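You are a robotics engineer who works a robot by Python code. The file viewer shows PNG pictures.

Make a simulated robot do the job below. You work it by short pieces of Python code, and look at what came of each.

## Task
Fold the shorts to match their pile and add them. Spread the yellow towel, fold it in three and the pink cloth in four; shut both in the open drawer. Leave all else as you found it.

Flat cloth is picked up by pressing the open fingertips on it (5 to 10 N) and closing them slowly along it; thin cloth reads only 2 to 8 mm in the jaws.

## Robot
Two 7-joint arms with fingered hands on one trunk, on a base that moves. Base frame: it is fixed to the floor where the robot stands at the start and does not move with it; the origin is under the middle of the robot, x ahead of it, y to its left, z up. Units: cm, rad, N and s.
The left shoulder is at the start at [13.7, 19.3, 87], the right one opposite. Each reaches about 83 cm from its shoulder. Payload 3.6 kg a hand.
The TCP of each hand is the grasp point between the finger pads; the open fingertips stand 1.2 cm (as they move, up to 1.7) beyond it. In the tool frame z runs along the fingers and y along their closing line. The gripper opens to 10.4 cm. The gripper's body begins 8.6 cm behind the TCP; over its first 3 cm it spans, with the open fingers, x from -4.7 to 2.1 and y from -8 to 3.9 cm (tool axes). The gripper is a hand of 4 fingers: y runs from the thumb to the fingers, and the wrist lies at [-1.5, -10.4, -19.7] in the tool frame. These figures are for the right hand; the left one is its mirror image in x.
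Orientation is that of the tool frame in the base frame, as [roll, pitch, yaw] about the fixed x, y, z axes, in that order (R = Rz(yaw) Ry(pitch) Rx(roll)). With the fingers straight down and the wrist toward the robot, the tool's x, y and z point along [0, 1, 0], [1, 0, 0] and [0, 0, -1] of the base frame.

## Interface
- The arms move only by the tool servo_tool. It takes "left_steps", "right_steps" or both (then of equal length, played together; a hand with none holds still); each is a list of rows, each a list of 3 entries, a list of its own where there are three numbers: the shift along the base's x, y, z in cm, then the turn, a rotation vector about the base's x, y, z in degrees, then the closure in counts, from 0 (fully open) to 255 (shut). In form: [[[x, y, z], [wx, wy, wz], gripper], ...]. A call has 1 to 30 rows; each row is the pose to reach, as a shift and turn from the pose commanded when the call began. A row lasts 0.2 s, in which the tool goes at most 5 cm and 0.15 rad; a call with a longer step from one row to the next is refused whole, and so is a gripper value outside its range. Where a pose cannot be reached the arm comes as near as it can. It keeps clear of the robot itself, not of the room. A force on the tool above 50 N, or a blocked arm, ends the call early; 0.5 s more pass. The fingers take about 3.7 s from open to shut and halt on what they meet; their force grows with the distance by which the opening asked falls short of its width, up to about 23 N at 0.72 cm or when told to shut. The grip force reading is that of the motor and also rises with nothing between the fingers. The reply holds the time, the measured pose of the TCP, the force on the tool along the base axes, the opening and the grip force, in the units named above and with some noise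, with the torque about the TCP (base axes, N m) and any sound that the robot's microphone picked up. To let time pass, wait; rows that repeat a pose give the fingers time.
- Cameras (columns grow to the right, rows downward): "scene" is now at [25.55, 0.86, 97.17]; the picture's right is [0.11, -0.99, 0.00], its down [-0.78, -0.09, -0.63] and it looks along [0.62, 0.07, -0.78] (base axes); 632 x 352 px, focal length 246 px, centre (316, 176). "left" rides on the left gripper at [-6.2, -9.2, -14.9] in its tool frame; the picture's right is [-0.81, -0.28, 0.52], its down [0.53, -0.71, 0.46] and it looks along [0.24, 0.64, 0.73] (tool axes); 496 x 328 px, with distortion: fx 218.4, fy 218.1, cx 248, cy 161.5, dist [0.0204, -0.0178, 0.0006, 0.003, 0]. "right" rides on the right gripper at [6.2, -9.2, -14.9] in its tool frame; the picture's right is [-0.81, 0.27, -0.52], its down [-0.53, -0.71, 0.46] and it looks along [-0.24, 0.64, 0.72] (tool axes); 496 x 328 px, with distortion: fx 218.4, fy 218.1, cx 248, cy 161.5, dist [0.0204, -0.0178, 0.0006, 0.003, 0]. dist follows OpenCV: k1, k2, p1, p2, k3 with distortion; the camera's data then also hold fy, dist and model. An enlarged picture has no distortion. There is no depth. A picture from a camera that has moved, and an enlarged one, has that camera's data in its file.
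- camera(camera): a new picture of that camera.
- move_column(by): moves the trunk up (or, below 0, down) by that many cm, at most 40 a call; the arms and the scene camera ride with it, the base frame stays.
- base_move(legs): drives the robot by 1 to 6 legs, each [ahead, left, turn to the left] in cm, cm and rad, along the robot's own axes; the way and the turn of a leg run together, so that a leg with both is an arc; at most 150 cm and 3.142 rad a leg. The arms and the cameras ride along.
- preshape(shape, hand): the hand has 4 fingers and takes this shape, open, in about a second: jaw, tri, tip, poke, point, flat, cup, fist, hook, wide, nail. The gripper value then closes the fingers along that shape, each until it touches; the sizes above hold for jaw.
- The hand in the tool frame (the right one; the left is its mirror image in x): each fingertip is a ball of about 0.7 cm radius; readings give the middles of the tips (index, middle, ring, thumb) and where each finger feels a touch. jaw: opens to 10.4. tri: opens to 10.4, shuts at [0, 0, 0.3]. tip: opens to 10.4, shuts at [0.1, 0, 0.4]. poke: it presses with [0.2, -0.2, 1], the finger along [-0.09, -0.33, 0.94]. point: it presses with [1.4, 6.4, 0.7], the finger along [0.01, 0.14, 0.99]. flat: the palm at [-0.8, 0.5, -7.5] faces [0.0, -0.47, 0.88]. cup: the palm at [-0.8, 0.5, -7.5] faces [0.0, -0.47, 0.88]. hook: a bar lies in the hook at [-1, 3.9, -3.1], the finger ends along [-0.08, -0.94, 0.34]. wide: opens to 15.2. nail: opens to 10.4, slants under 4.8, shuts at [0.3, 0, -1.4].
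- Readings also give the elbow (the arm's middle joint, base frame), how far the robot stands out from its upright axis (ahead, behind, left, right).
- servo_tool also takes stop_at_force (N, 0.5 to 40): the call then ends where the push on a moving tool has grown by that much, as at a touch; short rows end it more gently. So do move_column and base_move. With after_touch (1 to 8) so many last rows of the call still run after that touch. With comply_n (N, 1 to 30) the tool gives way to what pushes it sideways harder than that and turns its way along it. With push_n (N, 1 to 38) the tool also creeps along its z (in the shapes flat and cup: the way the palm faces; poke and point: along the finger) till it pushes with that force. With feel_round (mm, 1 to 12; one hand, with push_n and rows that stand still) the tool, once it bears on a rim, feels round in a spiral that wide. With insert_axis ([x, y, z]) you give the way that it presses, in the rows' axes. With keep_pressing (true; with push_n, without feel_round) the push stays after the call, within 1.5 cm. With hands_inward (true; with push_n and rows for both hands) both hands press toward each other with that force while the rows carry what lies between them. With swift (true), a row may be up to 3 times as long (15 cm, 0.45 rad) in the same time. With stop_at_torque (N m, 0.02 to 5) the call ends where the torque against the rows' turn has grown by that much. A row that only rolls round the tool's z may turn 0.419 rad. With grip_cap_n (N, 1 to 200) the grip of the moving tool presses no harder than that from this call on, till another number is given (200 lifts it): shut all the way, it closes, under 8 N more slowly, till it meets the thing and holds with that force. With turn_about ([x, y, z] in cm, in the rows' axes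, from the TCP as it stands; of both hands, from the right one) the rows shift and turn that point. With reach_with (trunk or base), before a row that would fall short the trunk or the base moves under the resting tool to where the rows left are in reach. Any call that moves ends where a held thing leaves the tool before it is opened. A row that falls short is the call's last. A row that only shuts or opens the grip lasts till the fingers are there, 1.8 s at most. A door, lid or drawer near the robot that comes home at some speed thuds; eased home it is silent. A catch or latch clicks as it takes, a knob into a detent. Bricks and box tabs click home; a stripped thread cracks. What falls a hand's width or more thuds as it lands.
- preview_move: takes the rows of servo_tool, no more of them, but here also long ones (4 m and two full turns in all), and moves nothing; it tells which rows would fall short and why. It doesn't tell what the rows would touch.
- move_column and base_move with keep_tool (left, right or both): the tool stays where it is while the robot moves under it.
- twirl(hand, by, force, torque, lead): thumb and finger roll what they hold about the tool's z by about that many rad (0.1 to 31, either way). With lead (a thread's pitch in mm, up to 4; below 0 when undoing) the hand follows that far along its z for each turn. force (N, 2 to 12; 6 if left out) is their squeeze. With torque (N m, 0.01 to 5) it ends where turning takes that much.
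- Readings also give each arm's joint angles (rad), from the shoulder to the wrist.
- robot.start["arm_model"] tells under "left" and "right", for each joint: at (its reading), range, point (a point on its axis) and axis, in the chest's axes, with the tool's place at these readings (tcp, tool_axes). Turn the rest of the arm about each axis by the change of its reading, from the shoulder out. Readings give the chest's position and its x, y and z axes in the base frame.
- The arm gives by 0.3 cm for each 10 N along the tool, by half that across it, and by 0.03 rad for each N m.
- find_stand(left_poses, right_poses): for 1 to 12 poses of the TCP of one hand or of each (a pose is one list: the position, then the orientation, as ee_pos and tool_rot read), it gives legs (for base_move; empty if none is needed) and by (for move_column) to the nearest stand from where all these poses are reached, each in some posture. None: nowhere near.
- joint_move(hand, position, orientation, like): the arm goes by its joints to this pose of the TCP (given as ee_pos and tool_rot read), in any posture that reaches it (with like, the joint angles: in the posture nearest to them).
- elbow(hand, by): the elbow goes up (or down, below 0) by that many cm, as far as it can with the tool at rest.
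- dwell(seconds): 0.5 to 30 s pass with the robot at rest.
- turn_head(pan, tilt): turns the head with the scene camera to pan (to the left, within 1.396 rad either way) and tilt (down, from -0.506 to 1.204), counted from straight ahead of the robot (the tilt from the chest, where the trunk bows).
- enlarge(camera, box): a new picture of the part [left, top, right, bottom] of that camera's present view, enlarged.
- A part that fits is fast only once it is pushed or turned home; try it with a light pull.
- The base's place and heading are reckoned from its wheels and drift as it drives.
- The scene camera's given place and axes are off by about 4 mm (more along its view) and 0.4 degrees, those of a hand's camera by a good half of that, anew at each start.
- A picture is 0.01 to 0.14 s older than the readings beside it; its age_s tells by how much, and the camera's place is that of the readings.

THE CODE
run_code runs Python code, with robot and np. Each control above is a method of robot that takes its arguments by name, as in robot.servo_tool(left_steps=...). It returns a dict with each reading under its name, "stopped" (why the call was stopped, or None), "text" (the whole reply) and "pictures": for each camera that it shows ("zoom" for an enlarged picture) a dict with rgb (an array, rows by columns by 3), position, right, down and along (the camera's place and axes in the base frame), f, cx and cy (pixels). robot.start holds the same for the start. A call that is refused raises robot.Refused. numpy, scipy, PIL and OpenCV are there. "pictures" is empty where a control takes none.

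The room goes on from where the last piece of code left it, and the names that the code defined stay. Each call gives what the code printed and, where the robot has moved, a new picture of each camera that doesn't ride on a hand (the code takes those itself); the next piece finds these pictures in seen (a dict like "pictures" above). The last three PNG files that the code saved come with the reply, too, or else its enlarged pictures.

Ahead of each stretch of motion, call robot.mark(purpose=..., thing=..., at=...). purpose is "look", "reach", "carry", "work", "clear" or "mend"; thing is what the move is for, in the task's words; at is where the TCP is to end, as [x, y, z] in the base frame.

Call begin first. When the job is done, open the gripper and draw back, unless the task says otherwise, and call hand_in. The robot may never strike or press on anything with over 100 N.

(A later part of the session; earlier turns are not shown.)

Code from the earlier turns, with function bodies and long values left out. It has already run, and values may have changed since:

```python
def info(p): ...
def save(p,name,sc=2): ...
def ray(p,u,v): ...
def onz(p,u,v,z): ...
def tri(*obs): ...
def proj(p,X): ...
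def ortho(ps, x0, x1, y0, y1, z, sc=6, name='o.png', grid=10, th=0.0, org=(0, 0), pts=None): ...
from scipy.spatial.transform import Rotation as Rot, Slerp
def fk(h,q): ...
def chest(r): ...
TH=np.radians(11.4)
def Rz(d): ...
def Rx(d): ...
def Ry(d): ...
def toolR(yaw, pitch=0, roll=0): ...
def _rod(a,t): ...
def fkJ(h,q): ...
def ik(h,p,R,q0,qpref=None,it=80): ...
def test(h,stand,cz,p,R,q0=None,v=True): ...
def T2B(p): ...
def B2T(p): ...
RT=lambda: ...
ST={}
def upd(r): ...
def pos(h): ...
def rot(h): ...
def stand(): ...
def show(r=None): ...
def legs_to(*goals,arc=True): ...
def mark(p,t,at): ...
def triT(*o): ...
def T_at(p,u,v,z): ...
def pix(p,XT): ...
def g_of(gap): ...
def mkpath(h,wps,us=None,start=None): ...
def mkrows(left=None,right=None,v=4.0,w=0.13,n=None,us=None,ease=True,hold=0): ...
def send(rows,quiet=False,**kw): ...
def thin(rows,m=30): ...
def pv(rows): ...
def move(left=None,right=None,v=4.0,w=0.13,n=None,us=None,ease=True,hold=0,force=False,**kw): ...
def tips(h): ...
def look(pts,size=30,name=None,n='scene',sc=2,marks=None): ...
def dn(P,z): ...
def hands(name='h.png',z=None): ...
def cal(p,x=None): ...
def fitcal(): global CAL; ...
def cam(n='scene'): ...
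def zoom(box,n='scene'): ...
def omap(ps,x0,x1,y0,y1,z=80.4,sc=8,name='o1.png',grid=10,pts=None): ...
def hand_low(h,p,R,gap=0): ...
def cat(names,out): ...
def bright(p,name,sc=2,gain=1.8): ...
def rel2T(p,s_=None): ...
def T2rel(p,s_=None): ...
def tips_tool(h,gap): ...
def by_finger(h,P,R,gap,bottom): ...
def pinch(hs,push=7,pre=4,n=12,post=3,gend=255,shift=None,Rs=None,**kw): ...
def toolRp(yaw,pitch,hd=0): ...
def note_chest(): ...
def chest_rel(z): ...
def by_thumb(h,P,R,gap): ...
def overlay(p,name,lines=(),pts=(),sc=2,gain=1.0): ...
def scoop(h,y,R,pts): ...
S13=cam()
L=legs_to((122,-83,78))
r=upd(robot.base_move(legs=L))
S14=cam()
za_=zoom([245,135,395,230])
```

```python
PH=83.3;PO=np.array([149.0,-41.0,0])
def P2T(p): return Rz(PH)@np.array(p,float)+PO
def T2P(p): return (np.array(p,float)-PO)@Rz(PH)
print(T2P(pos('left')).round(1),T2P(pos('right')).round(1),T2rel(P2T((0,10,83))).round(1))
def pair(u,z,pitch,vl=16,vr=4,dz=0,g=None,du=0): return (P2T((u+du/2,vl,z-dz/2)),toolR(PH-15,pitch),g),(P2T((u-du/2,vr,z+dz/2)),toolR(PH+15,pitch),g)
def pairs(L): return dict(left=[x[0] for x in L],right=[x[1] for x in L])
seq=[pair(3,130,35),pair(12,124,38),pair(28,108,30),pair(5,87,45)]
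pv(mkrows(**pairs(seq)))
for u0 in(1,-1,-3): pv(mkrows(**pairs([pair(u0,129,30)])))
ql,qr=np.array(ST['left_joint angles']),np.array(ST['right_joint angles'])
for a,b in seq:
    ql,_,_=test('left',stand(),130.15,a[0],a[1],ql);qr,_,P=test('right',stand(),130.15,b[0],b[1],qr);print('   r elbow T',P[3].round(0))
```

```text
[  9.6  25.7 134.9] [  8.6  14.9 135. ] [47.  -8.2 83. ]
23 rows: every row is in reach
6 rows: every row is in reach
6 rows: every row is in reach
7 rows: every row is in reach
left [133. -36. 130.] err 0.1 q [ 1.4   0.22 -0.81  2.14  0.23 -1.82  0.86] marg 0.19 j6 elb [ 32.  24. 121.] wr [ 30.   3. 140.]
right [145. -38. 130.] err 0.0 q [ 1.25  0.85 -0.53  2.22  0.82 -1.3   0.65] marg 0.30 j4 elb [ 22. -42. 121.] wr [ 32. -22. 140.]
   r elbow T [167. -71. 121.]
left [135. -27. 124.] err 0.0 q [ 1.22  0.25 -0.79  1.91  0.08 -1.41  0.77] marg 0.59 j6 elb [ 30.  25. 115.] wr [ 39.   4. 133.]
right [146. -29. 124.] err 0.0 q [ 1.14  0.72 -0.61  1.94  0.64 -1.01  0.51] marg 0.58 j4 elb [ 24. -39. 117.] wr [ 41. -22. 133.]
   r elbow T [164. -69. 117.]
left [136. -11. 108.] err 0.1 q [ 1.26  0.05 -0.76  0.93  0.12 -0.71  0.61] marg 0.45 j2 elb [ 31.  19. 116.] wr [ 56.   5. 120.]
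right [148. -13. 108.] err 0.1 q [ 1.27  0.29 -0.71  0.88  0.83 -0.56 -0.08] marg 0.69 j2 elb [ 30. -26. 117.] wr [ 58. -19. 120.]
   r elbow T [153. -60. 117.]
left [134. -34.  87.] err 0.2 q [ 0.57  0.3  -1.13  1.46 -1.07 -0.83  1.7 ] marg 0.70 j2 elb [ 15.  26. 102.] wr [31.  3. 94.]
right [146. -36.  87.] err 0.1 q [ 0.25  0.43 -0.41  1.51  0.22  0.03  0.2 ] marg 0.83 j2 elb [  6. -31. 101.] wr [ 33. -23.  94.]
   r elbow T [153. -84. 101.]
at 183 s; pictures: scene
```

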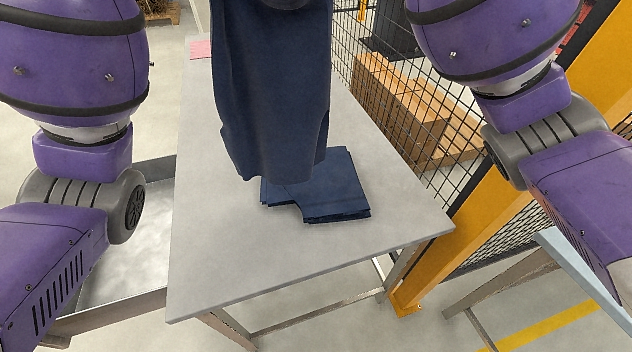

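```python
def track(h,wps,n=30,q=None,v=False):
    f=mkpath(h,wps);cp,cR=chest(ST);cp=B2T(cp);cR=RT().T@cR;q=np.array(ST[h+'_joint angles']) if q is None else q;p0,R0_=pos(h),rot(h);out=[]
    for u in np.linspace(0,1,n+1)[1:]:
        y=f(u);p=p0+y[:3];R=Rot.from_rotvec(y[3:6]).as_matrix()@R0_
        q,e,P=ik(h,cR.T@(p-cp),cR.T@R,q,None,it=25);P=cp+P@cR.T;out.append((p,P[3],P[5],q.copy(),e))
    return out
seq=[pair(0,129,38),pair(12,124,40),pair(28,108,30),pair(5,87,45)]
o=track('right',pairs(seq)['right'],16)
for p,e_,w_,q,e in o:print(T2P(p).round(0),'elb',e_.round(0),'d post %.1f'%np.hypot(172-e_[0],max(0,-57-e_[1])),q.round(1),'%.1f'%e)
```

```text
[  3.  10. 133.] elb [160. -64. 119.] d post 14.0 [ 1.3  0.5 -0.5  2.2  0.6 -1.5  0.6] 0.0
[  1.   6. 131.] elb [163. -69. 118.] d post 14.6 [ 1.1  0.7 -0.4  2.3  0.7 -1.5  0.6] 0.0
[  0.   4. 129.] elb [165. -72. 116.] d post 16.6 [ 1.   0.8 -0.3  2.4  0.7 -1.4  0.6] 0.0
[  3.   4. 127.] elb [164. -72. 115.] d post 16.9 [ 1.   0.7 -0.3  2.2  0.7 -1.3  0.5] 0.0
[  9.   4. 125.] elb [162. -70. 114.] d post 16.2 [ 1.   0.6 -0.4  2.   0.6 -1.1  0.4] 0.0
[ 14.   4. 123.] elb [160. -68. 114.] d post 16.1 [ 1.   0.6 -0.5  1.8  0.6 -1.   0.3] 0.0
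[ 19.   4. 119.] elb [158. -66. 114.] d post 16.2 [ 1.1  0.5 -0.5  1.6  0.6 -0.9  0.2] 0.0
[ 24.   4. 115.] elb [156. -63. 116.] d post 17.0 [ 1.2  0.4 -0.6  1.3  0.7 -0.8  0.1] 0.0
[ 27.   4. 111.] elb [154. -61. 117.] d post 18.6 [ 1.3  0.3 -0.6  1.   0.8 -0.7 -0. ] 0.0
[ 28.   4. 108.] elb [152. -60. 117.] d post 19.9 [ 1.3  0.3 -0.7  0.8  0.8 -0.6 -0.2] 0.0
[ 27.   4. 104.] elb [152. -61. 116.] d post 20.2 [ 1.2  0.3 -0.7  0.8  0.9 -0.5 -0.2] 0.0
[ 26.   4. 101.] elb [153. -63. 113.] d post 20.2 [ 1.1  0.3 -0.7  0.9  0.8 -0.4 -0.2] 0.0
[22.  4. 97.] elb [153. -66. 109.] d post 20.7 [ 0.9  0.3 -0.6  1.1  0.7 -0.4 -0.1] 0.0
[18.  4. 94.] elb [154. -71. 106.] d post 22.9 [ 0.8  0.4 -0.6  1.2  0.6 -0.3 -0. ] 0.0
[12.  4. 90.] elb [154. -77. 103.] d post 27.3 [ 0.5  0.4 -0.5  1.4  0.5 -0.2 -0. ] 0.0
[ 5.  4. 87.] elb [153. -84. 101.] d post 33.2 [ 0.3  0.4 -0.4  1.5  0.5  0.  -0. ] 0.0
at 183 s; pictures: none, as the robot has not moved
```

```python
mark('carry','shorts',P2T((-1,10,128.5)))
r=move(**pairs([pair(-1,128.5,38)]),v=2.2)
S14=cam();L10,R10=hands()
za_=look(P2T((10,15,86)),60);bright(za_,'a.png',gain=1.7)
```

```text
10 rows: every row is in reach
stopped: None | t 185.4
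left T [133.1 -40.2 128.5] F [ 2.9  0.  -2.2] gap 0.0 grip 23.2 elb [104. -49. 119.] q [ 1.35  0.22 -0.89  2.3   0.12 -1.9   0.92]
right T [144.8 -41.6 128.5] F [-3.8  0.2  0.2] gap 0.0 grip 22.6 elb [165. -73. 116.] q [ 1.    0.78 -0.29  2.4   0.74 -1.39  0.6 ]
stand [121.1 -84.   77.8] chest z 130.15
  > left joints allow a turn about the tool's z of: [4.363, -0.175]
  > right joints allow a turn about the tool's z of: [0.698, -3.84]
at 188 s; pictures: scene, h.png, a.png
```

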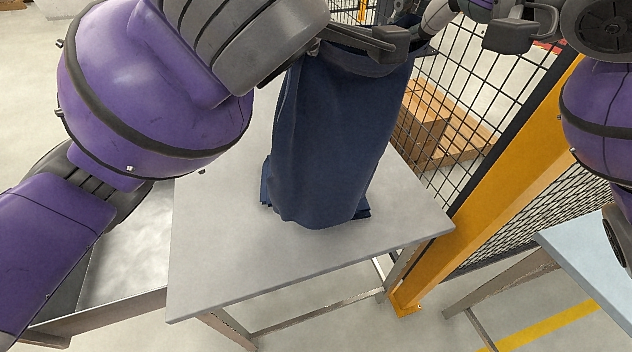

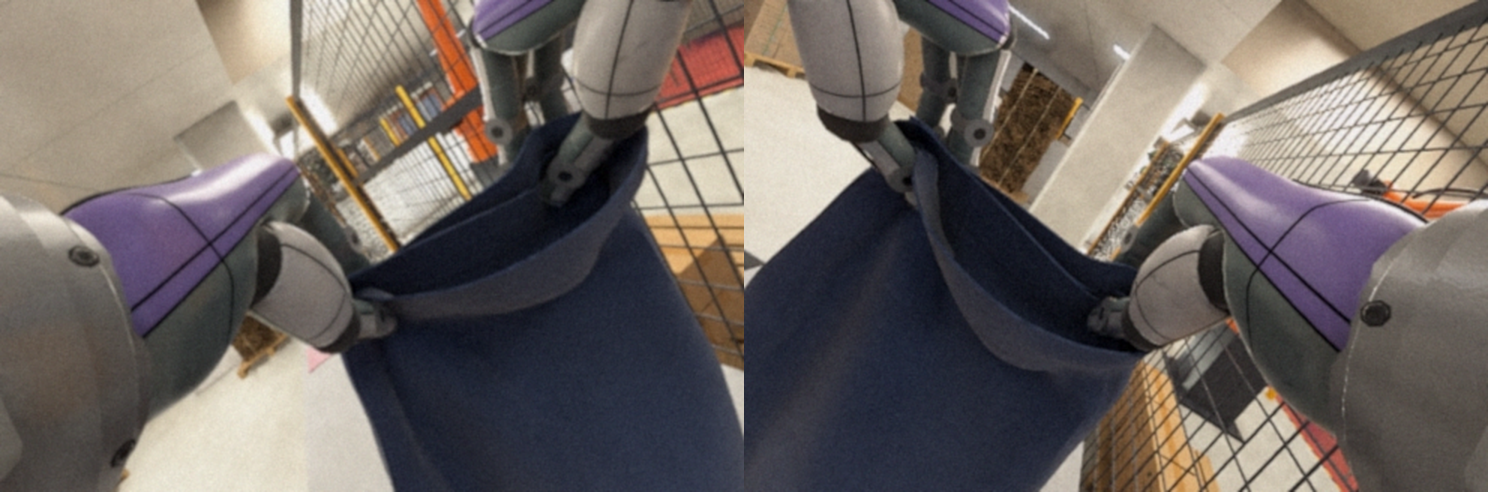

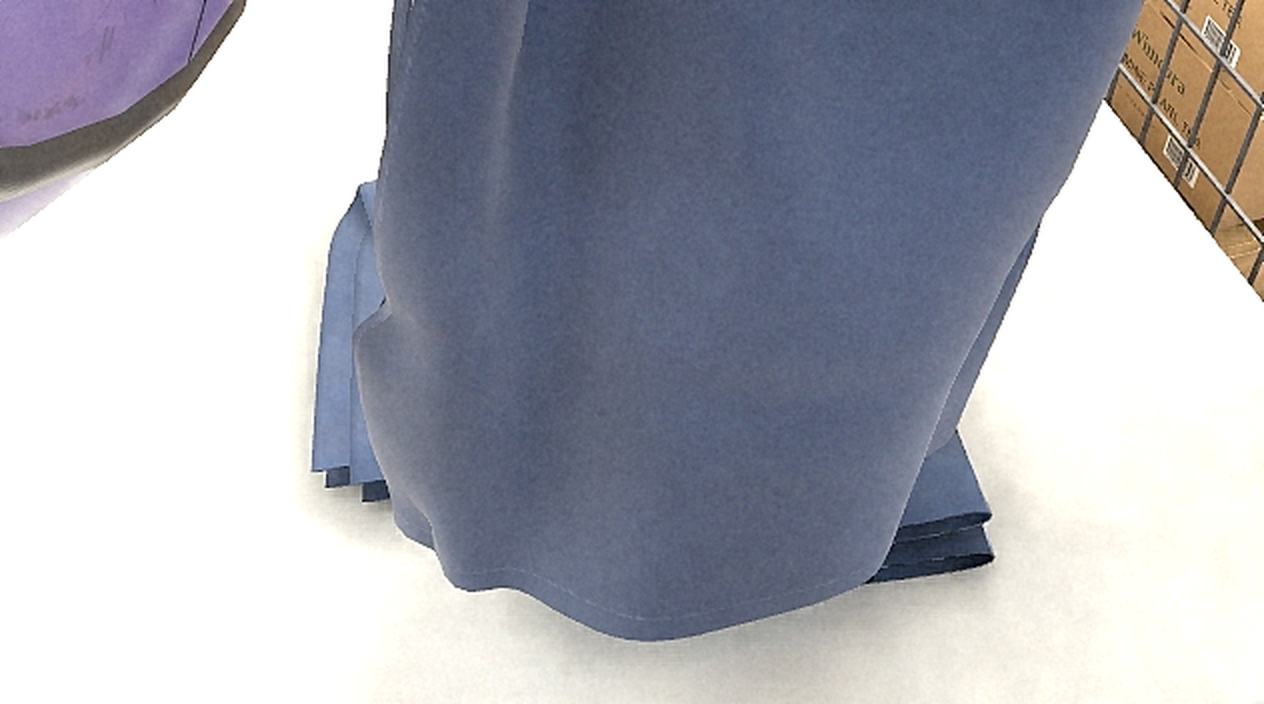

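```python
mark('carry','shorts',P2T((15,10,123)))
r=move(**pairs([pair(6,126.5,38,15.6,4.3),pair(15,123,38,15.6,4.3)]),v=1.8)
S14=cam()
za_=look(P2T((10,15,86)),60);bright(za_,'a.png',gain=1.7)
def pmap(ps,z,name='o1.png',sc=14,lim=(-10,45,-12,42)):
    o=T2B(PO);return ortho(ps,*lim,z,sc=sc,name=name,grid=5,th=TH+np.radians(PH),org=(o[0],o[1]))
pmap([S14,za_],83.3)
```

```text
12 rows: every row is in reach
stopped: None | t 190.7
left T [135.2 -24.2 123. ] F [ 0.3  0.1 -1.6] gap 0.0 grip 22.9 elb [102. -49. 117.] q [ 1.28  0.28 -0.87  1.77  0.11 -1.29  0.83]
right T [146.6 -25.5 123. ] F [-1.   0.2 -0.3] gap 0.0 grip 22.6 elb [160. -67. 115.] q [ 1.1   0.55 -0.49  1.78  0.62 -1.01  0.32]
stand [121.1 -84.   77.8] chest z 130.15
  > left joints allow a turn about the tool's z of: [2.618, -1.745]
  > right joints allow a turn about the tool's z of: [1.396, -2.967]
at 191 s; pictures: scene, a.png, o1.png
```

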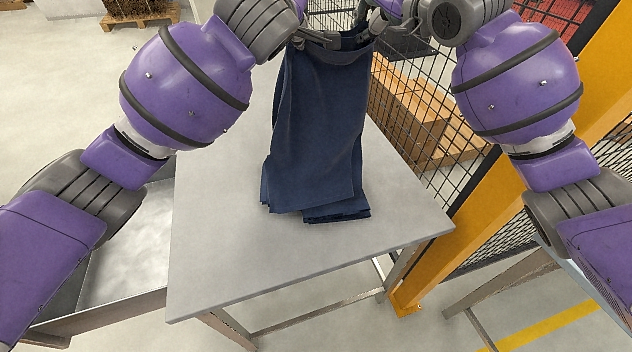

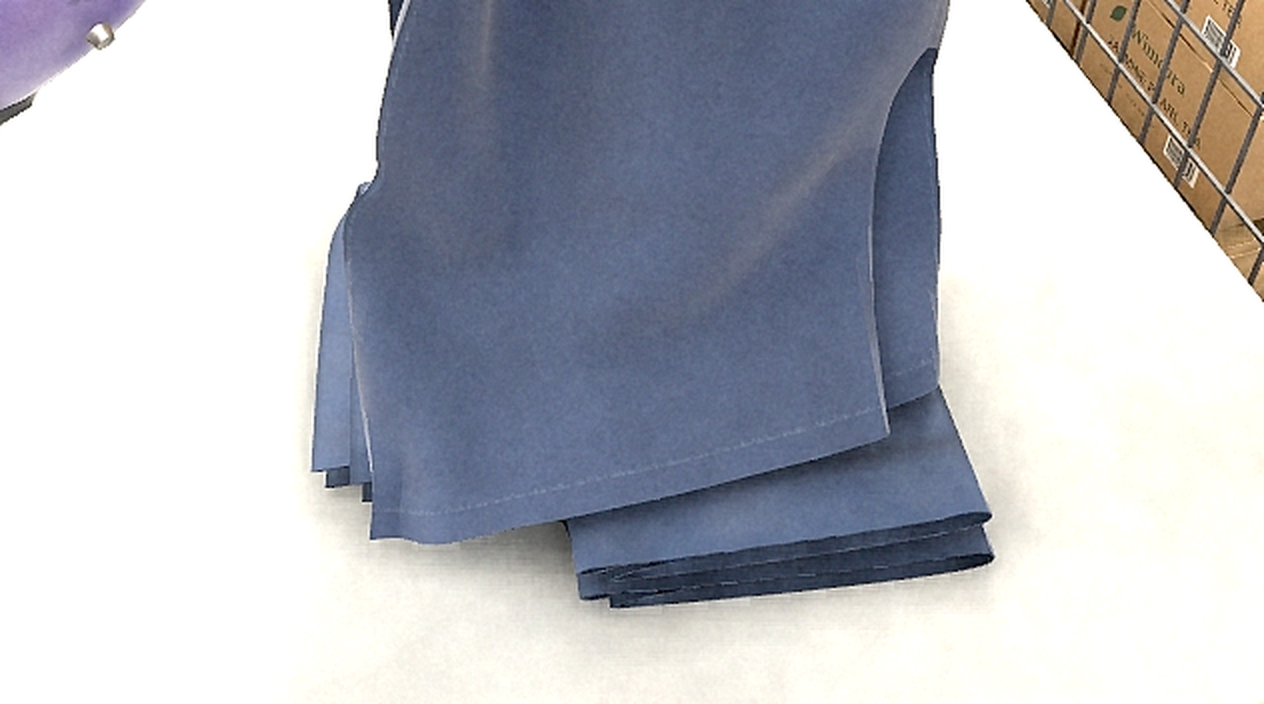

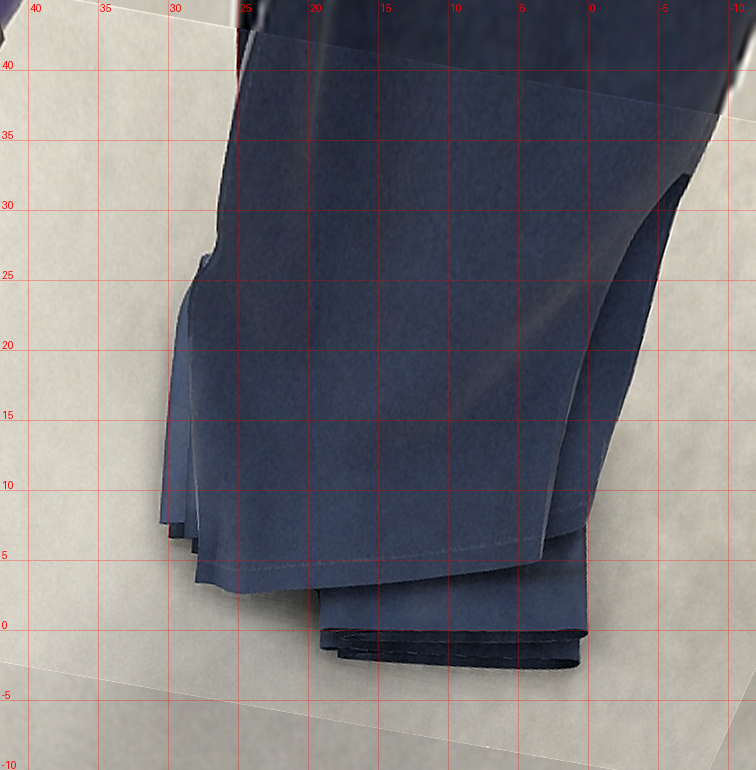

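```python
mark('carry','shorts',P2T((22,11,118.5)))
r=move(**pairs([pair(22.5,118.5,36,16.8,5.5,dz=-.6)]),v=1.8)
S14=cam()
za_=look(P2T((10,15,86)),60);bright(za_,'a.png',gain=1.7)
pmap([S14,za_],83.3)
```

```text
8 rows: every row is in reach
stopped: None | t 193.3
left T [135.  -16.6 118.8] F [ 0.5 -0.2 -1.6] gap 0.0 grip 23.0 elb [103. -49. 118.] q [ 1.31  0.25 -0.88  1.42  0.15 -1.01  0.78]
right T [146.2 -18.  118.2] F [-0.9  0.6  0.1] gap 0.0 grip 22.9 elb [156. -63. 116.] q [ 1.18  0.4  -0.57  1.4   0.61 -0.82  0.18]
stand [121.1 -84.   77.8] chest z 130.16
  > left joints allow a turn about the tool's z of: [1.571, -1.571]
  > right joints allow a turn about the tool's z of: [1.222, -1.222]
at 194 s; pictures: scene, a.png, o1.png
```

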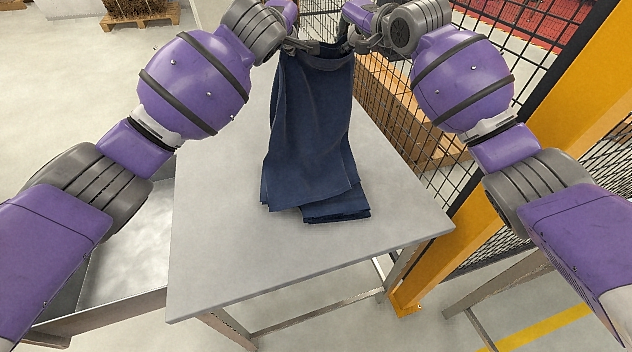

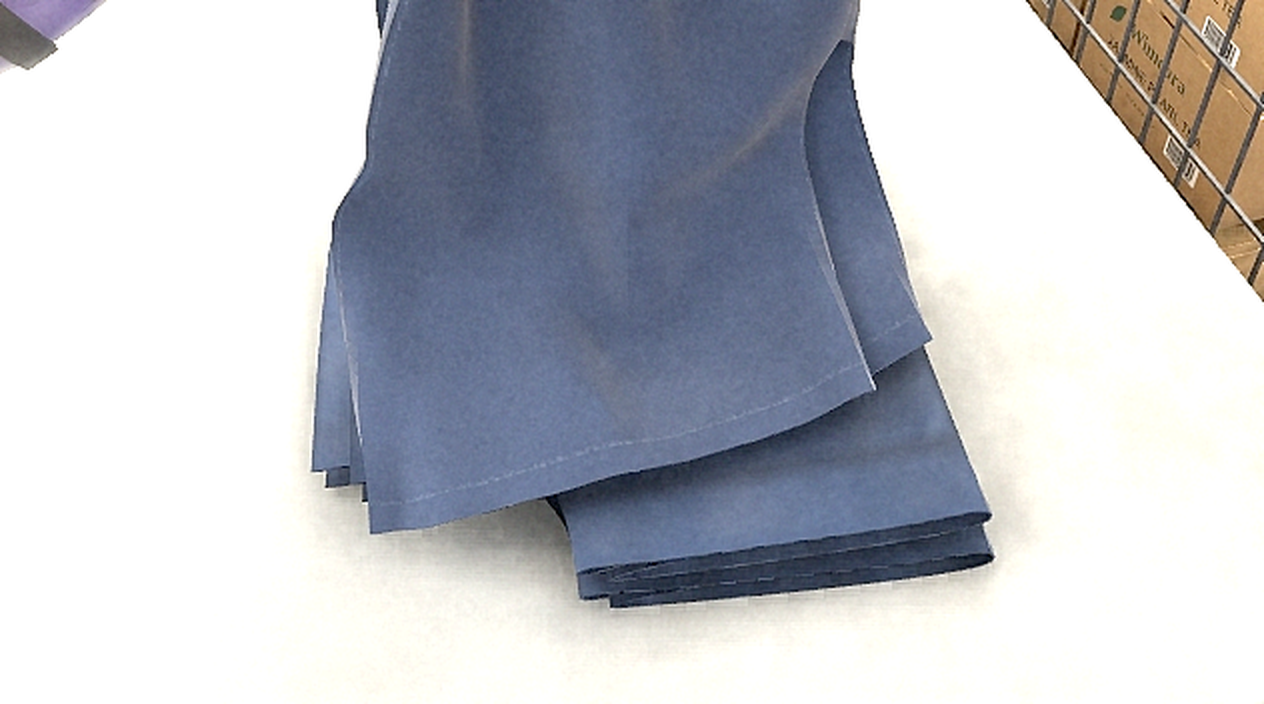

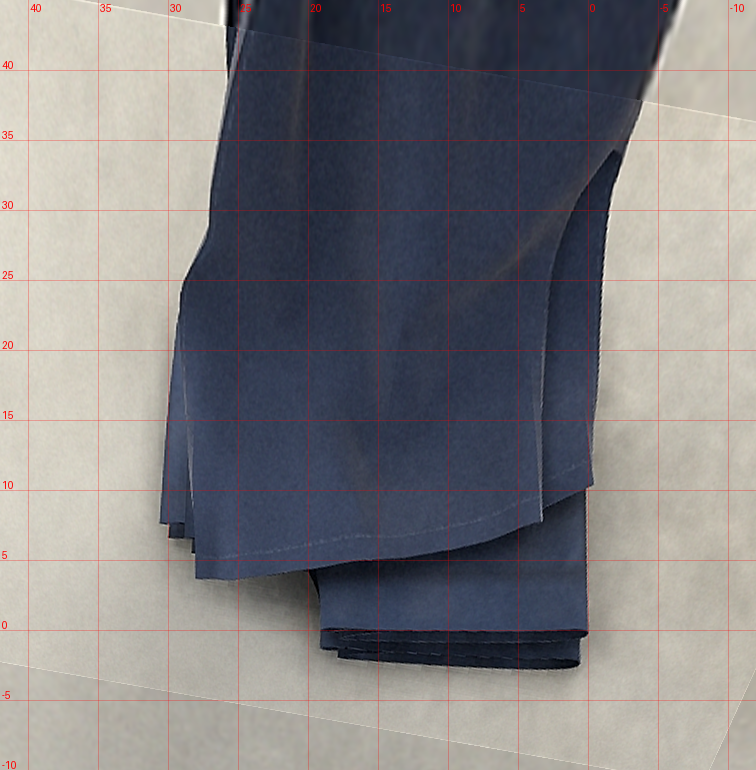

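```python
mark('work','shorts',P2T((28,11,115)))
r=move(**pairs([pair(28,115,34,16.4,5.5,dz=-2.6,du=2.0)]),v=1.6)
S14=cam()
za_=look(P2T((10,15,86)),60);bright(za_,'a.png',gain=1.7)
pmap([S14,za_],83.3)
```

```text
7 rows: every row is in reach
stopped: None | t 195.2
left T [136.1 -10.3 116.3] F [ 0.9 -0.3 -2.4] gap 0.0 grip 23.5 elb [108. -48. 121.] q [ 1.41  0.11 -0.88  0.97  0.23 -0.76  0.67]
right T [146.6 -13.5 113.8] F [-1.4  0.2  0.4] gap 0.0 grip 23.1 elb [153. -61. 117.] q [ 1.25  0.3  -0.62  1.06  0.69 -0.66  0.02]
stand [121.1 -84.   77.8] chest z 130.16
  > left joints allow a turn about the tool's z of: [0.524, -0.873]
  > right joints allow a turn about the tool's z of: [1.222, -0.698]
at 196 s; pictures: scene, a.png, o1.png
```

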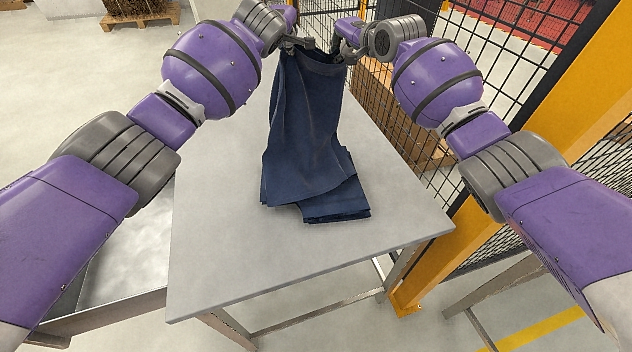

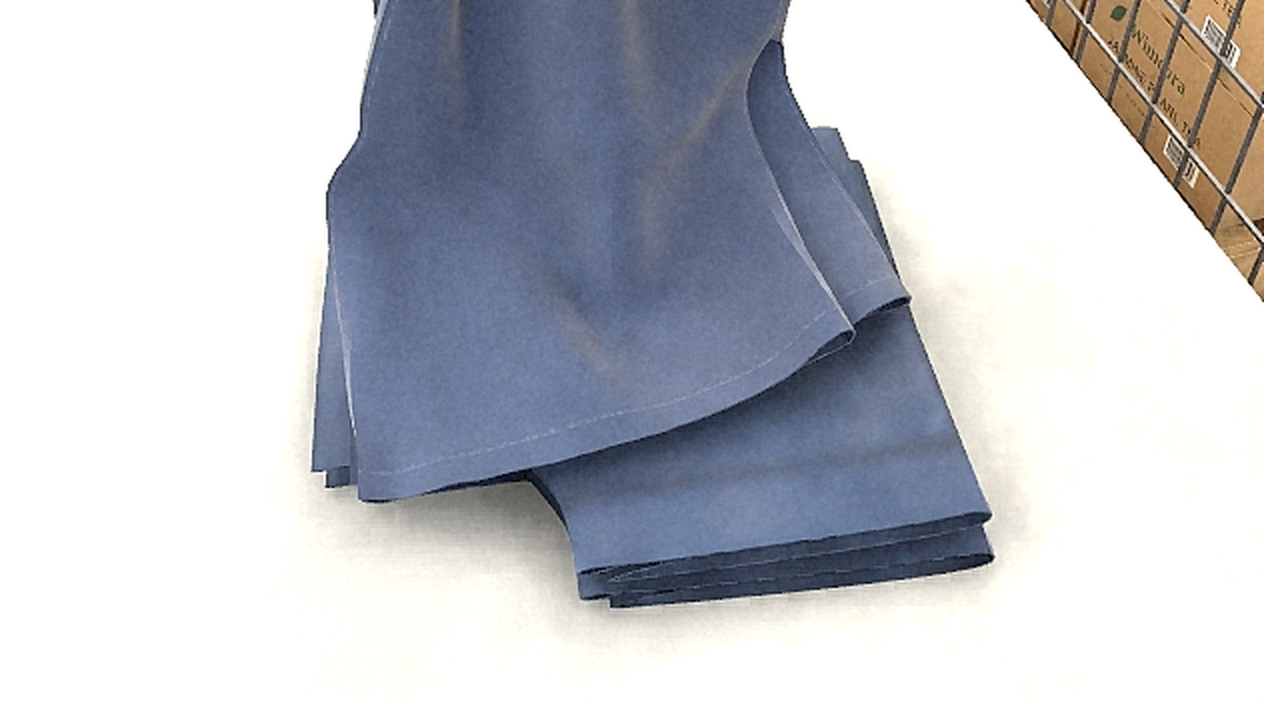

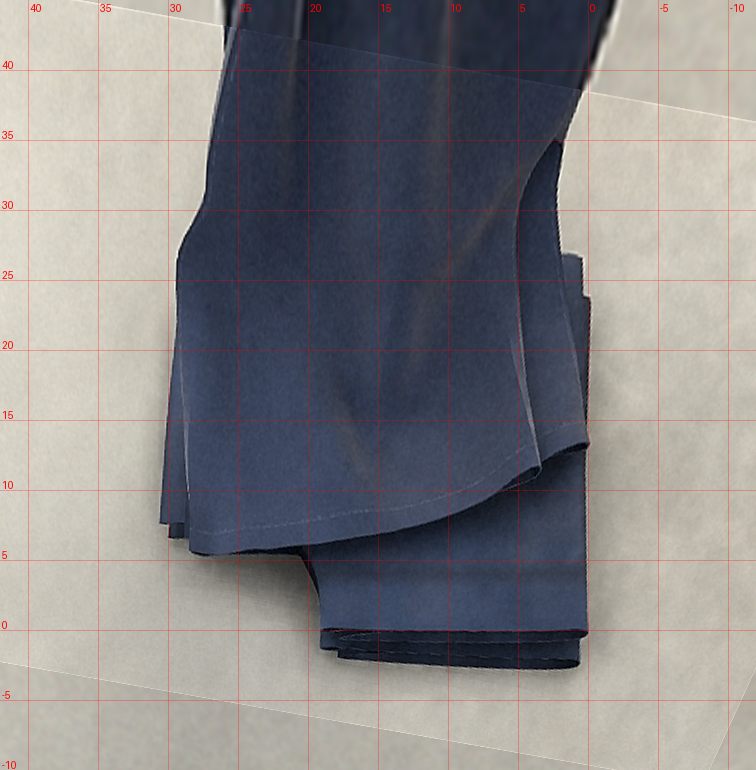

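```python
mark('work','shorts',P2T((28,6,114.5)))
r=move(**pairs([pair(28,114.5,34,11.6,0.3,dz=0,du=1.0)]),v=1.6)
S14=cam()
za_=look(P2T((10,15,86)),60);bright(za_,'a.png',gain=1.7)
pmap([S14,za_],83.3)
```

```text
6 rows: every row is in reach
stopped: None | t 197.4
left T [140.7 -11.3 114.5] F [ 0.   0.1 -0.8] gap 0.0 grip 23.3 elb [112. -49. 121.] q [ 1.42 -0.02 -0.89  0.82  0.11 -0.71  0.75]
right T [151.9 -13.7 114.5] F [-1.   0.1 -0.9] gap 0.0 grip 23.4 elb [155. -61. 118.] q [ 1.3   0.36 -0.6   0.97  0.89 -0.64 -0.17]
stand [121.1 -84.   77.8] chest z 130.16
  > left joints allow a turn about the tool's z of: [0.524, -0.698]
  > right joints allow a turn about the tool's z of: [1.571, -0.524]
at 198 s; pictures: scene, a.png, o1.png
```

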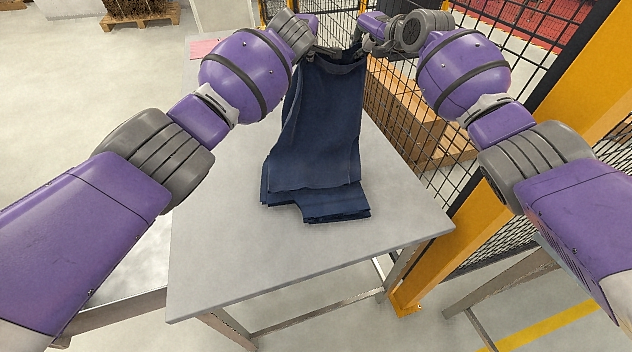

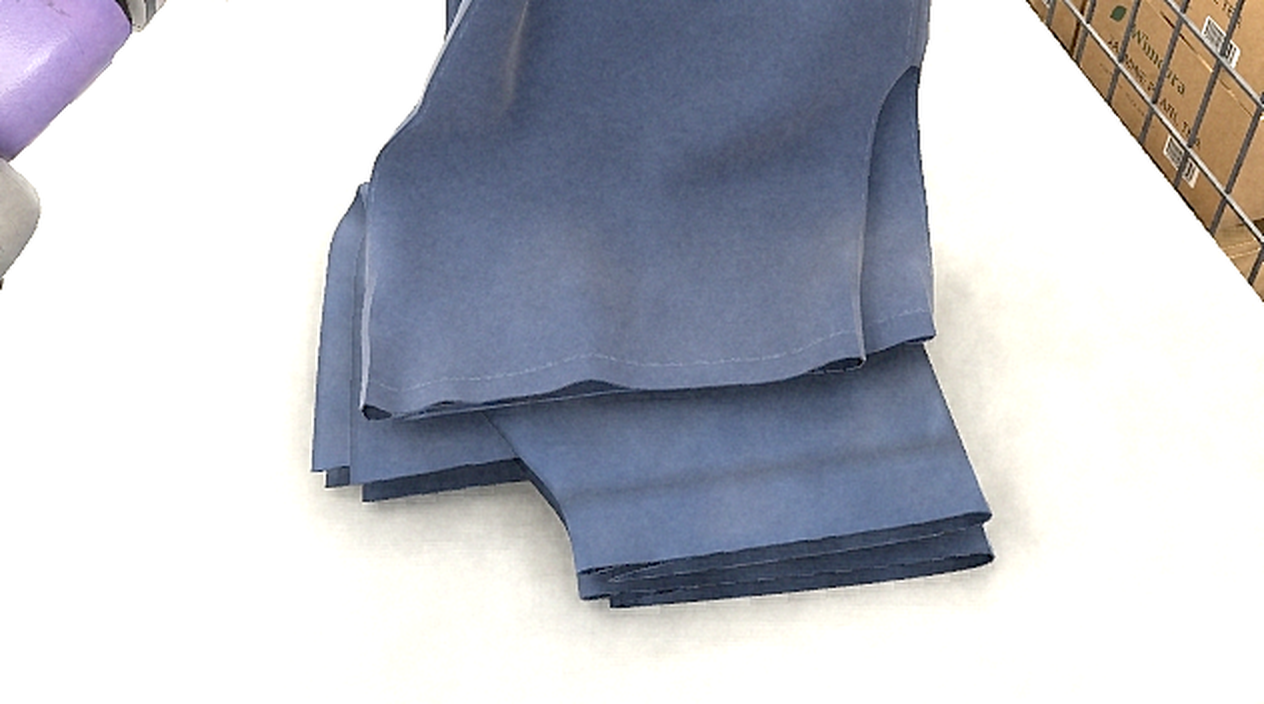

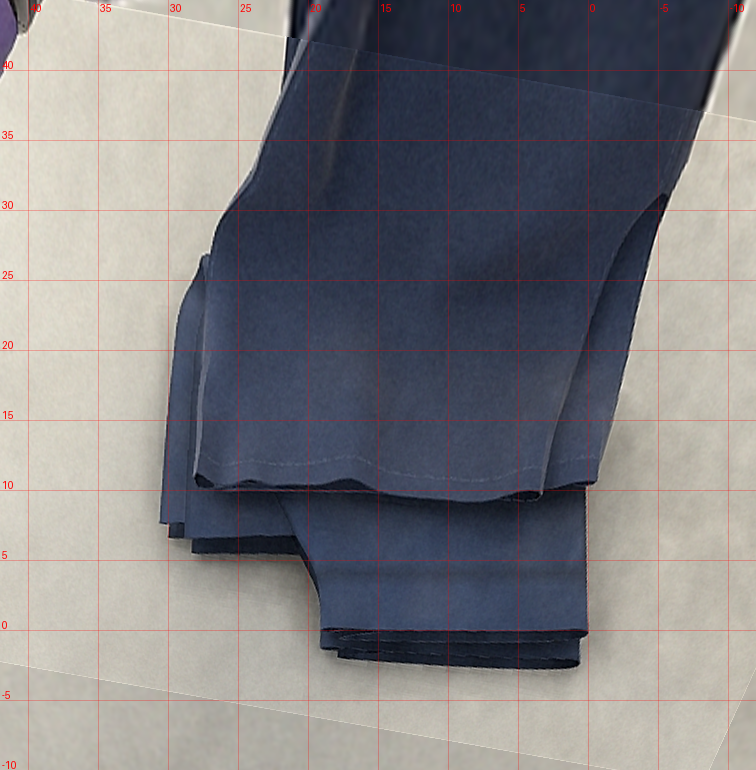

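```python
mark('work','shorts',P2T((26,9.5,110)))
r=move(**pairs([pair(26,110.5,34,15.2,3.9,dz=0.6,du=0.5)]),v=1.6)
S14=cam()
za_=look(P2T((10,15,86)),60);bright(za_,'a.png',gain=1.7)
pmap([S14,za_],83.3)
```

```text
6 rows: every row is in reach
stopped: None | t 199.7
left T [136.9 -13.2 110.2] F [ 0.3  0.3 -0.9] gap 0.0 grip 22.7 elb [107. -50. 117.] q [ 1.27  0.13 -0.92  1.08  0.08 -0.77  0.81]
right T [148.1 -14.9 110.8] F [-0.5  0.4  0.2] gap 0.0 grip 23.1 elb [155. -62. 115.] q [ 1.18  0.34 -0.61  1.1   0.74 -0.62 -0.02]
stand [121.1 -84.   77.8] chest z 130.18
  > left joints allow a turn about the tool's z of: [0.524, -1.047]
  > right joints allow a turn about the tool's z of: [1.745, -0.698]
at 201 s; pictures: scene, a.png, o1.png
```

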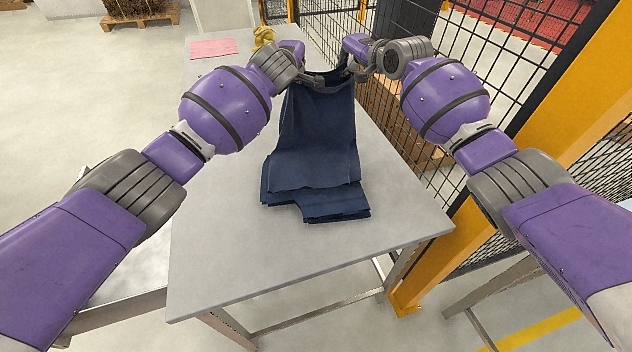

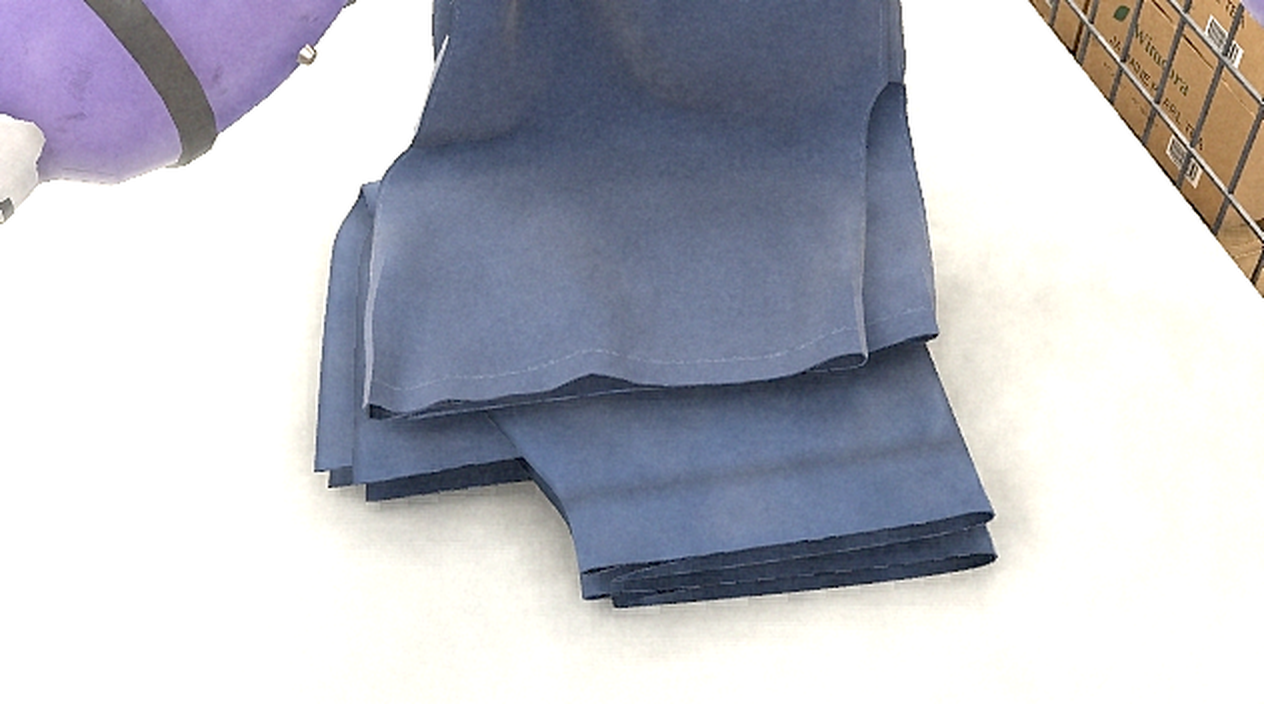

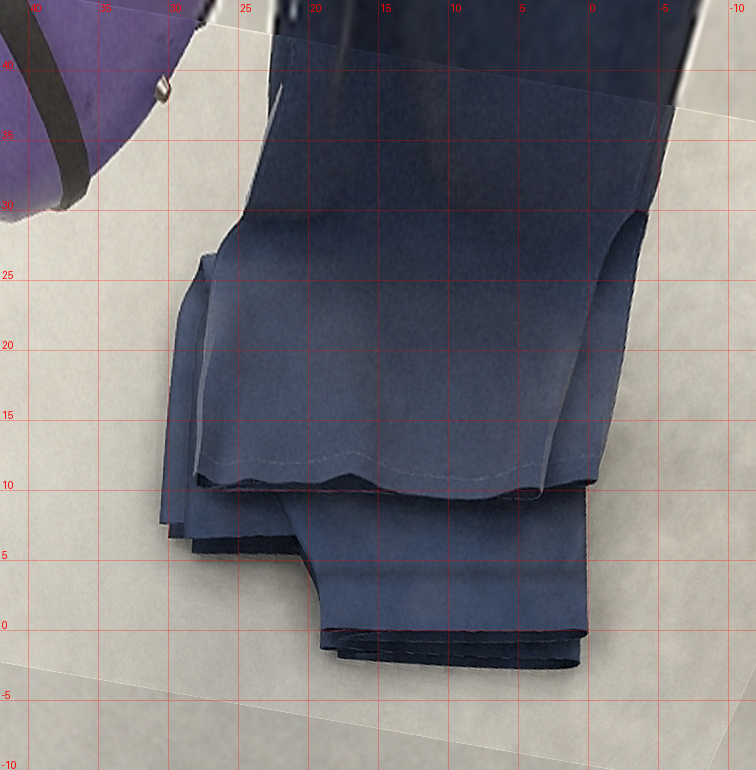

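```python
mark('work','shorts',P2T((6,8.3,86.8)))
seq=[pair(27.3,107.3,34,14.2,2.9,dz=.3,du=.3),pair(17,96.3,42,14.0,2.7),pair(6.3,86.9,50,14.0,2.7)]
r=move(**pairs(seq),v=2.2)
S14=cam();L10,R10=hands()
za_=look(P2T((12,13,84)),56);bright(za_,'a.png',gain=1.7)
pmap([S14,za_],84.8)
```

```text
18 rows: every row is in reach
stopped: None | t 205.0
left T [135.9 -33.1  87. ] F [ 0.   1.2 -0.2] gap 0.0 grip 22.7 elb [103. -68. 100.] q [ 0.48  0.13 -0.93  1.29 -1.43 -0.68  1.84]
right T [147.1 -34.5  86.9] F [-0.7  0.   0.8] gap 0.0 grip 23.3 elb [155. -83. 102.] q [ 0.33  0.48 -0.53  1.38  0.6   0.22 -0.08]
stand [121.1 -84.   77.8] chest z 130.14
  > left joints allow a turn about the tool's z of: [2.094, -0.873]
  > right joints allow a turn about the tool's z of: [0.524, -4.712]
at 205 s; pictures: scene, h.png, a.png, o1.png
```

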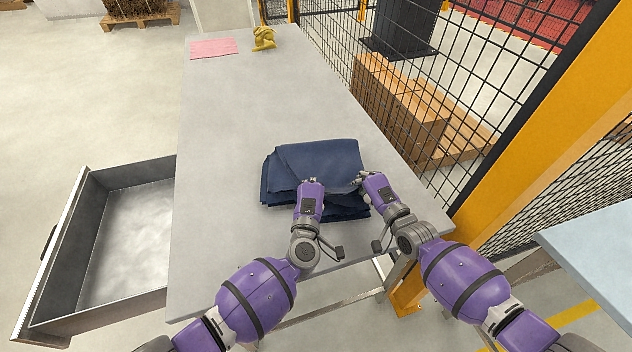

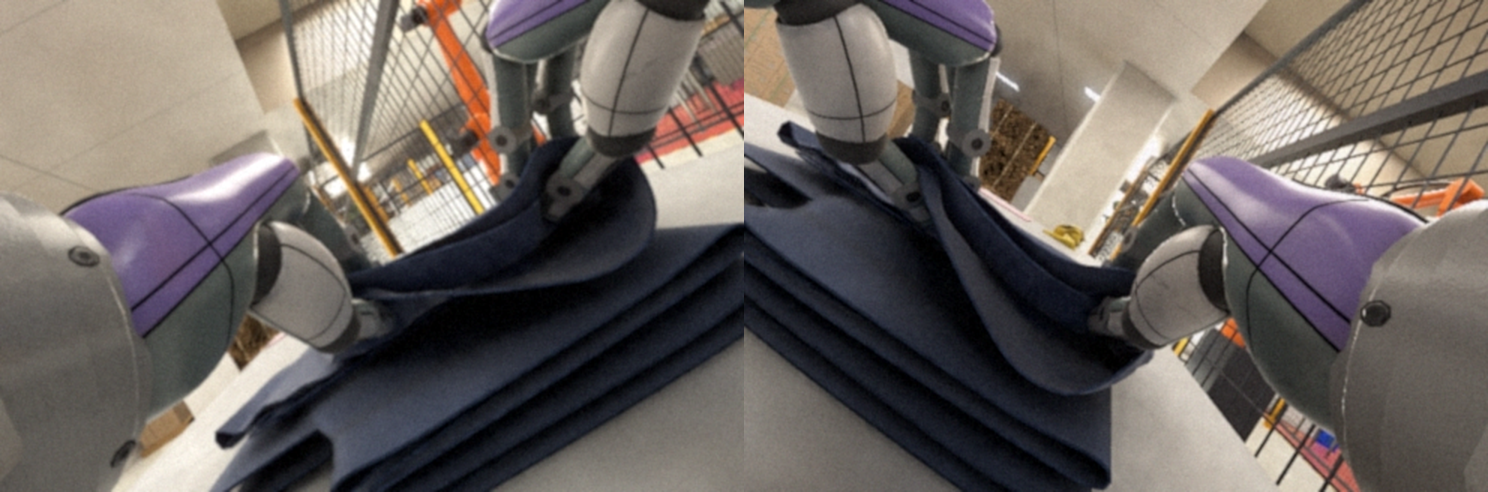

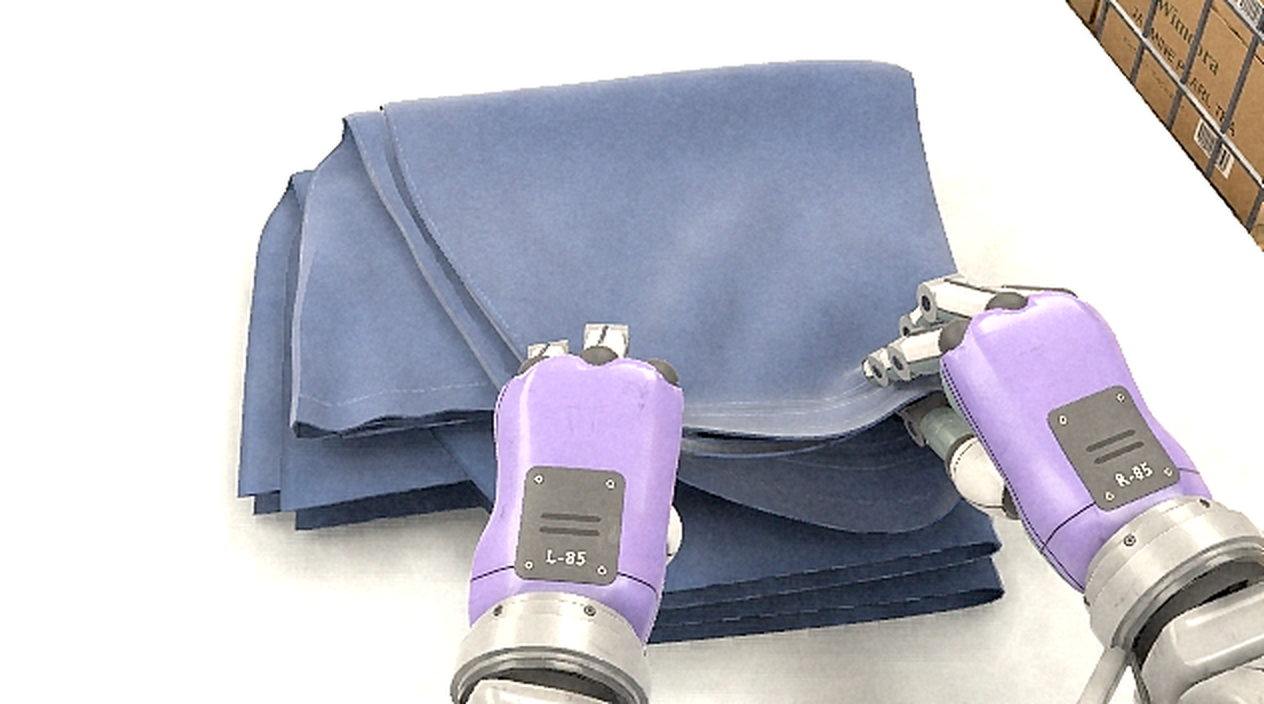

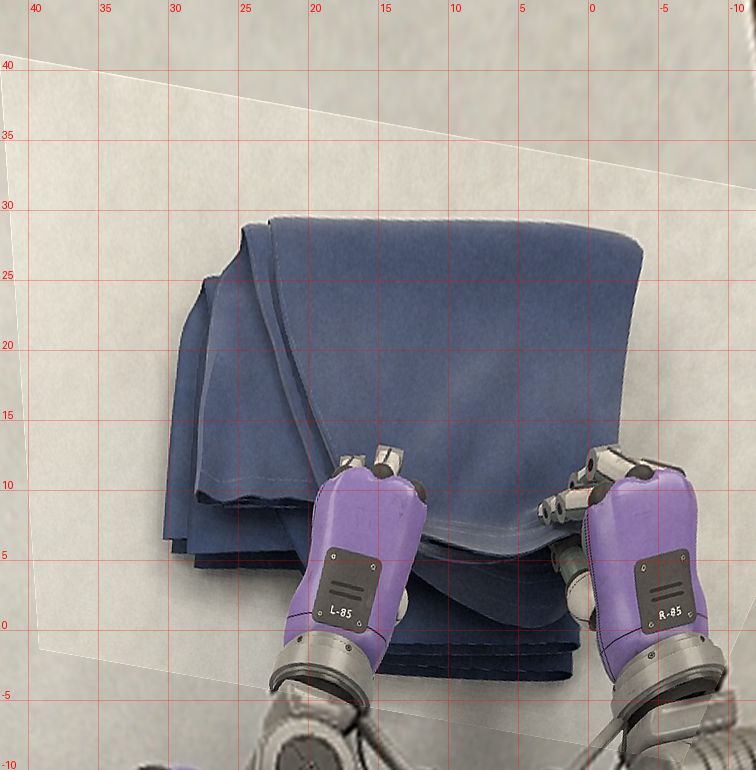

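```python
mark('clear','shorts',P2T((-4,9,90)))
g3=g_of(3.0)
seq=[pair(5.0,86.5,55,14.6,3.3,g=255),pair(4.0,87.0,55,14.7,3.3,g=g3),pair(-1.5,87.2,55,15,3.3,g=g_of(4)),pair(-4,90,52,19,0,g=g_of(5))]
rows=mkrows(**pairs(seq),us=[.18,.5,.8,1],n=18,ease=False)
if pv(rows):r=send(rows)
S14=cam();L10,R10=hands()
za_=look(P2T((12,13,84)),56);bright(za_,'a.png',gain=1.7)
pmap([S14,za_],84.8)
```

```text
18 rows: every row is in reach
stopped: None | t 208.9
left T [129.6 -42.8  90. ] F [-0.2  0.4  0. ] gap 4.83 grip 0.0 elb [ 94. -74. 100.] q [ 0.21  0.38 -0.96  1.76 -1.42 -0.8   1.7 ]
right T [148.5 -45.   90. ] F [-1.   0.3  0.1] gap 4.97 grip 0.1 elb [157. -93. 104.] q [-0.05  0.63 -0.34  1.75  0.63  0.26 -0.13]
stand [121.1 -84.   77.8] chest z 130.16
  > left joints allow a turn about the tool's z of: [5.411, -0.524]
  > right joints allow a turn about the tool's z of: [0.524, -4.363]
at 209 s; pictures: scene, h.png, a.png, o1.png
```

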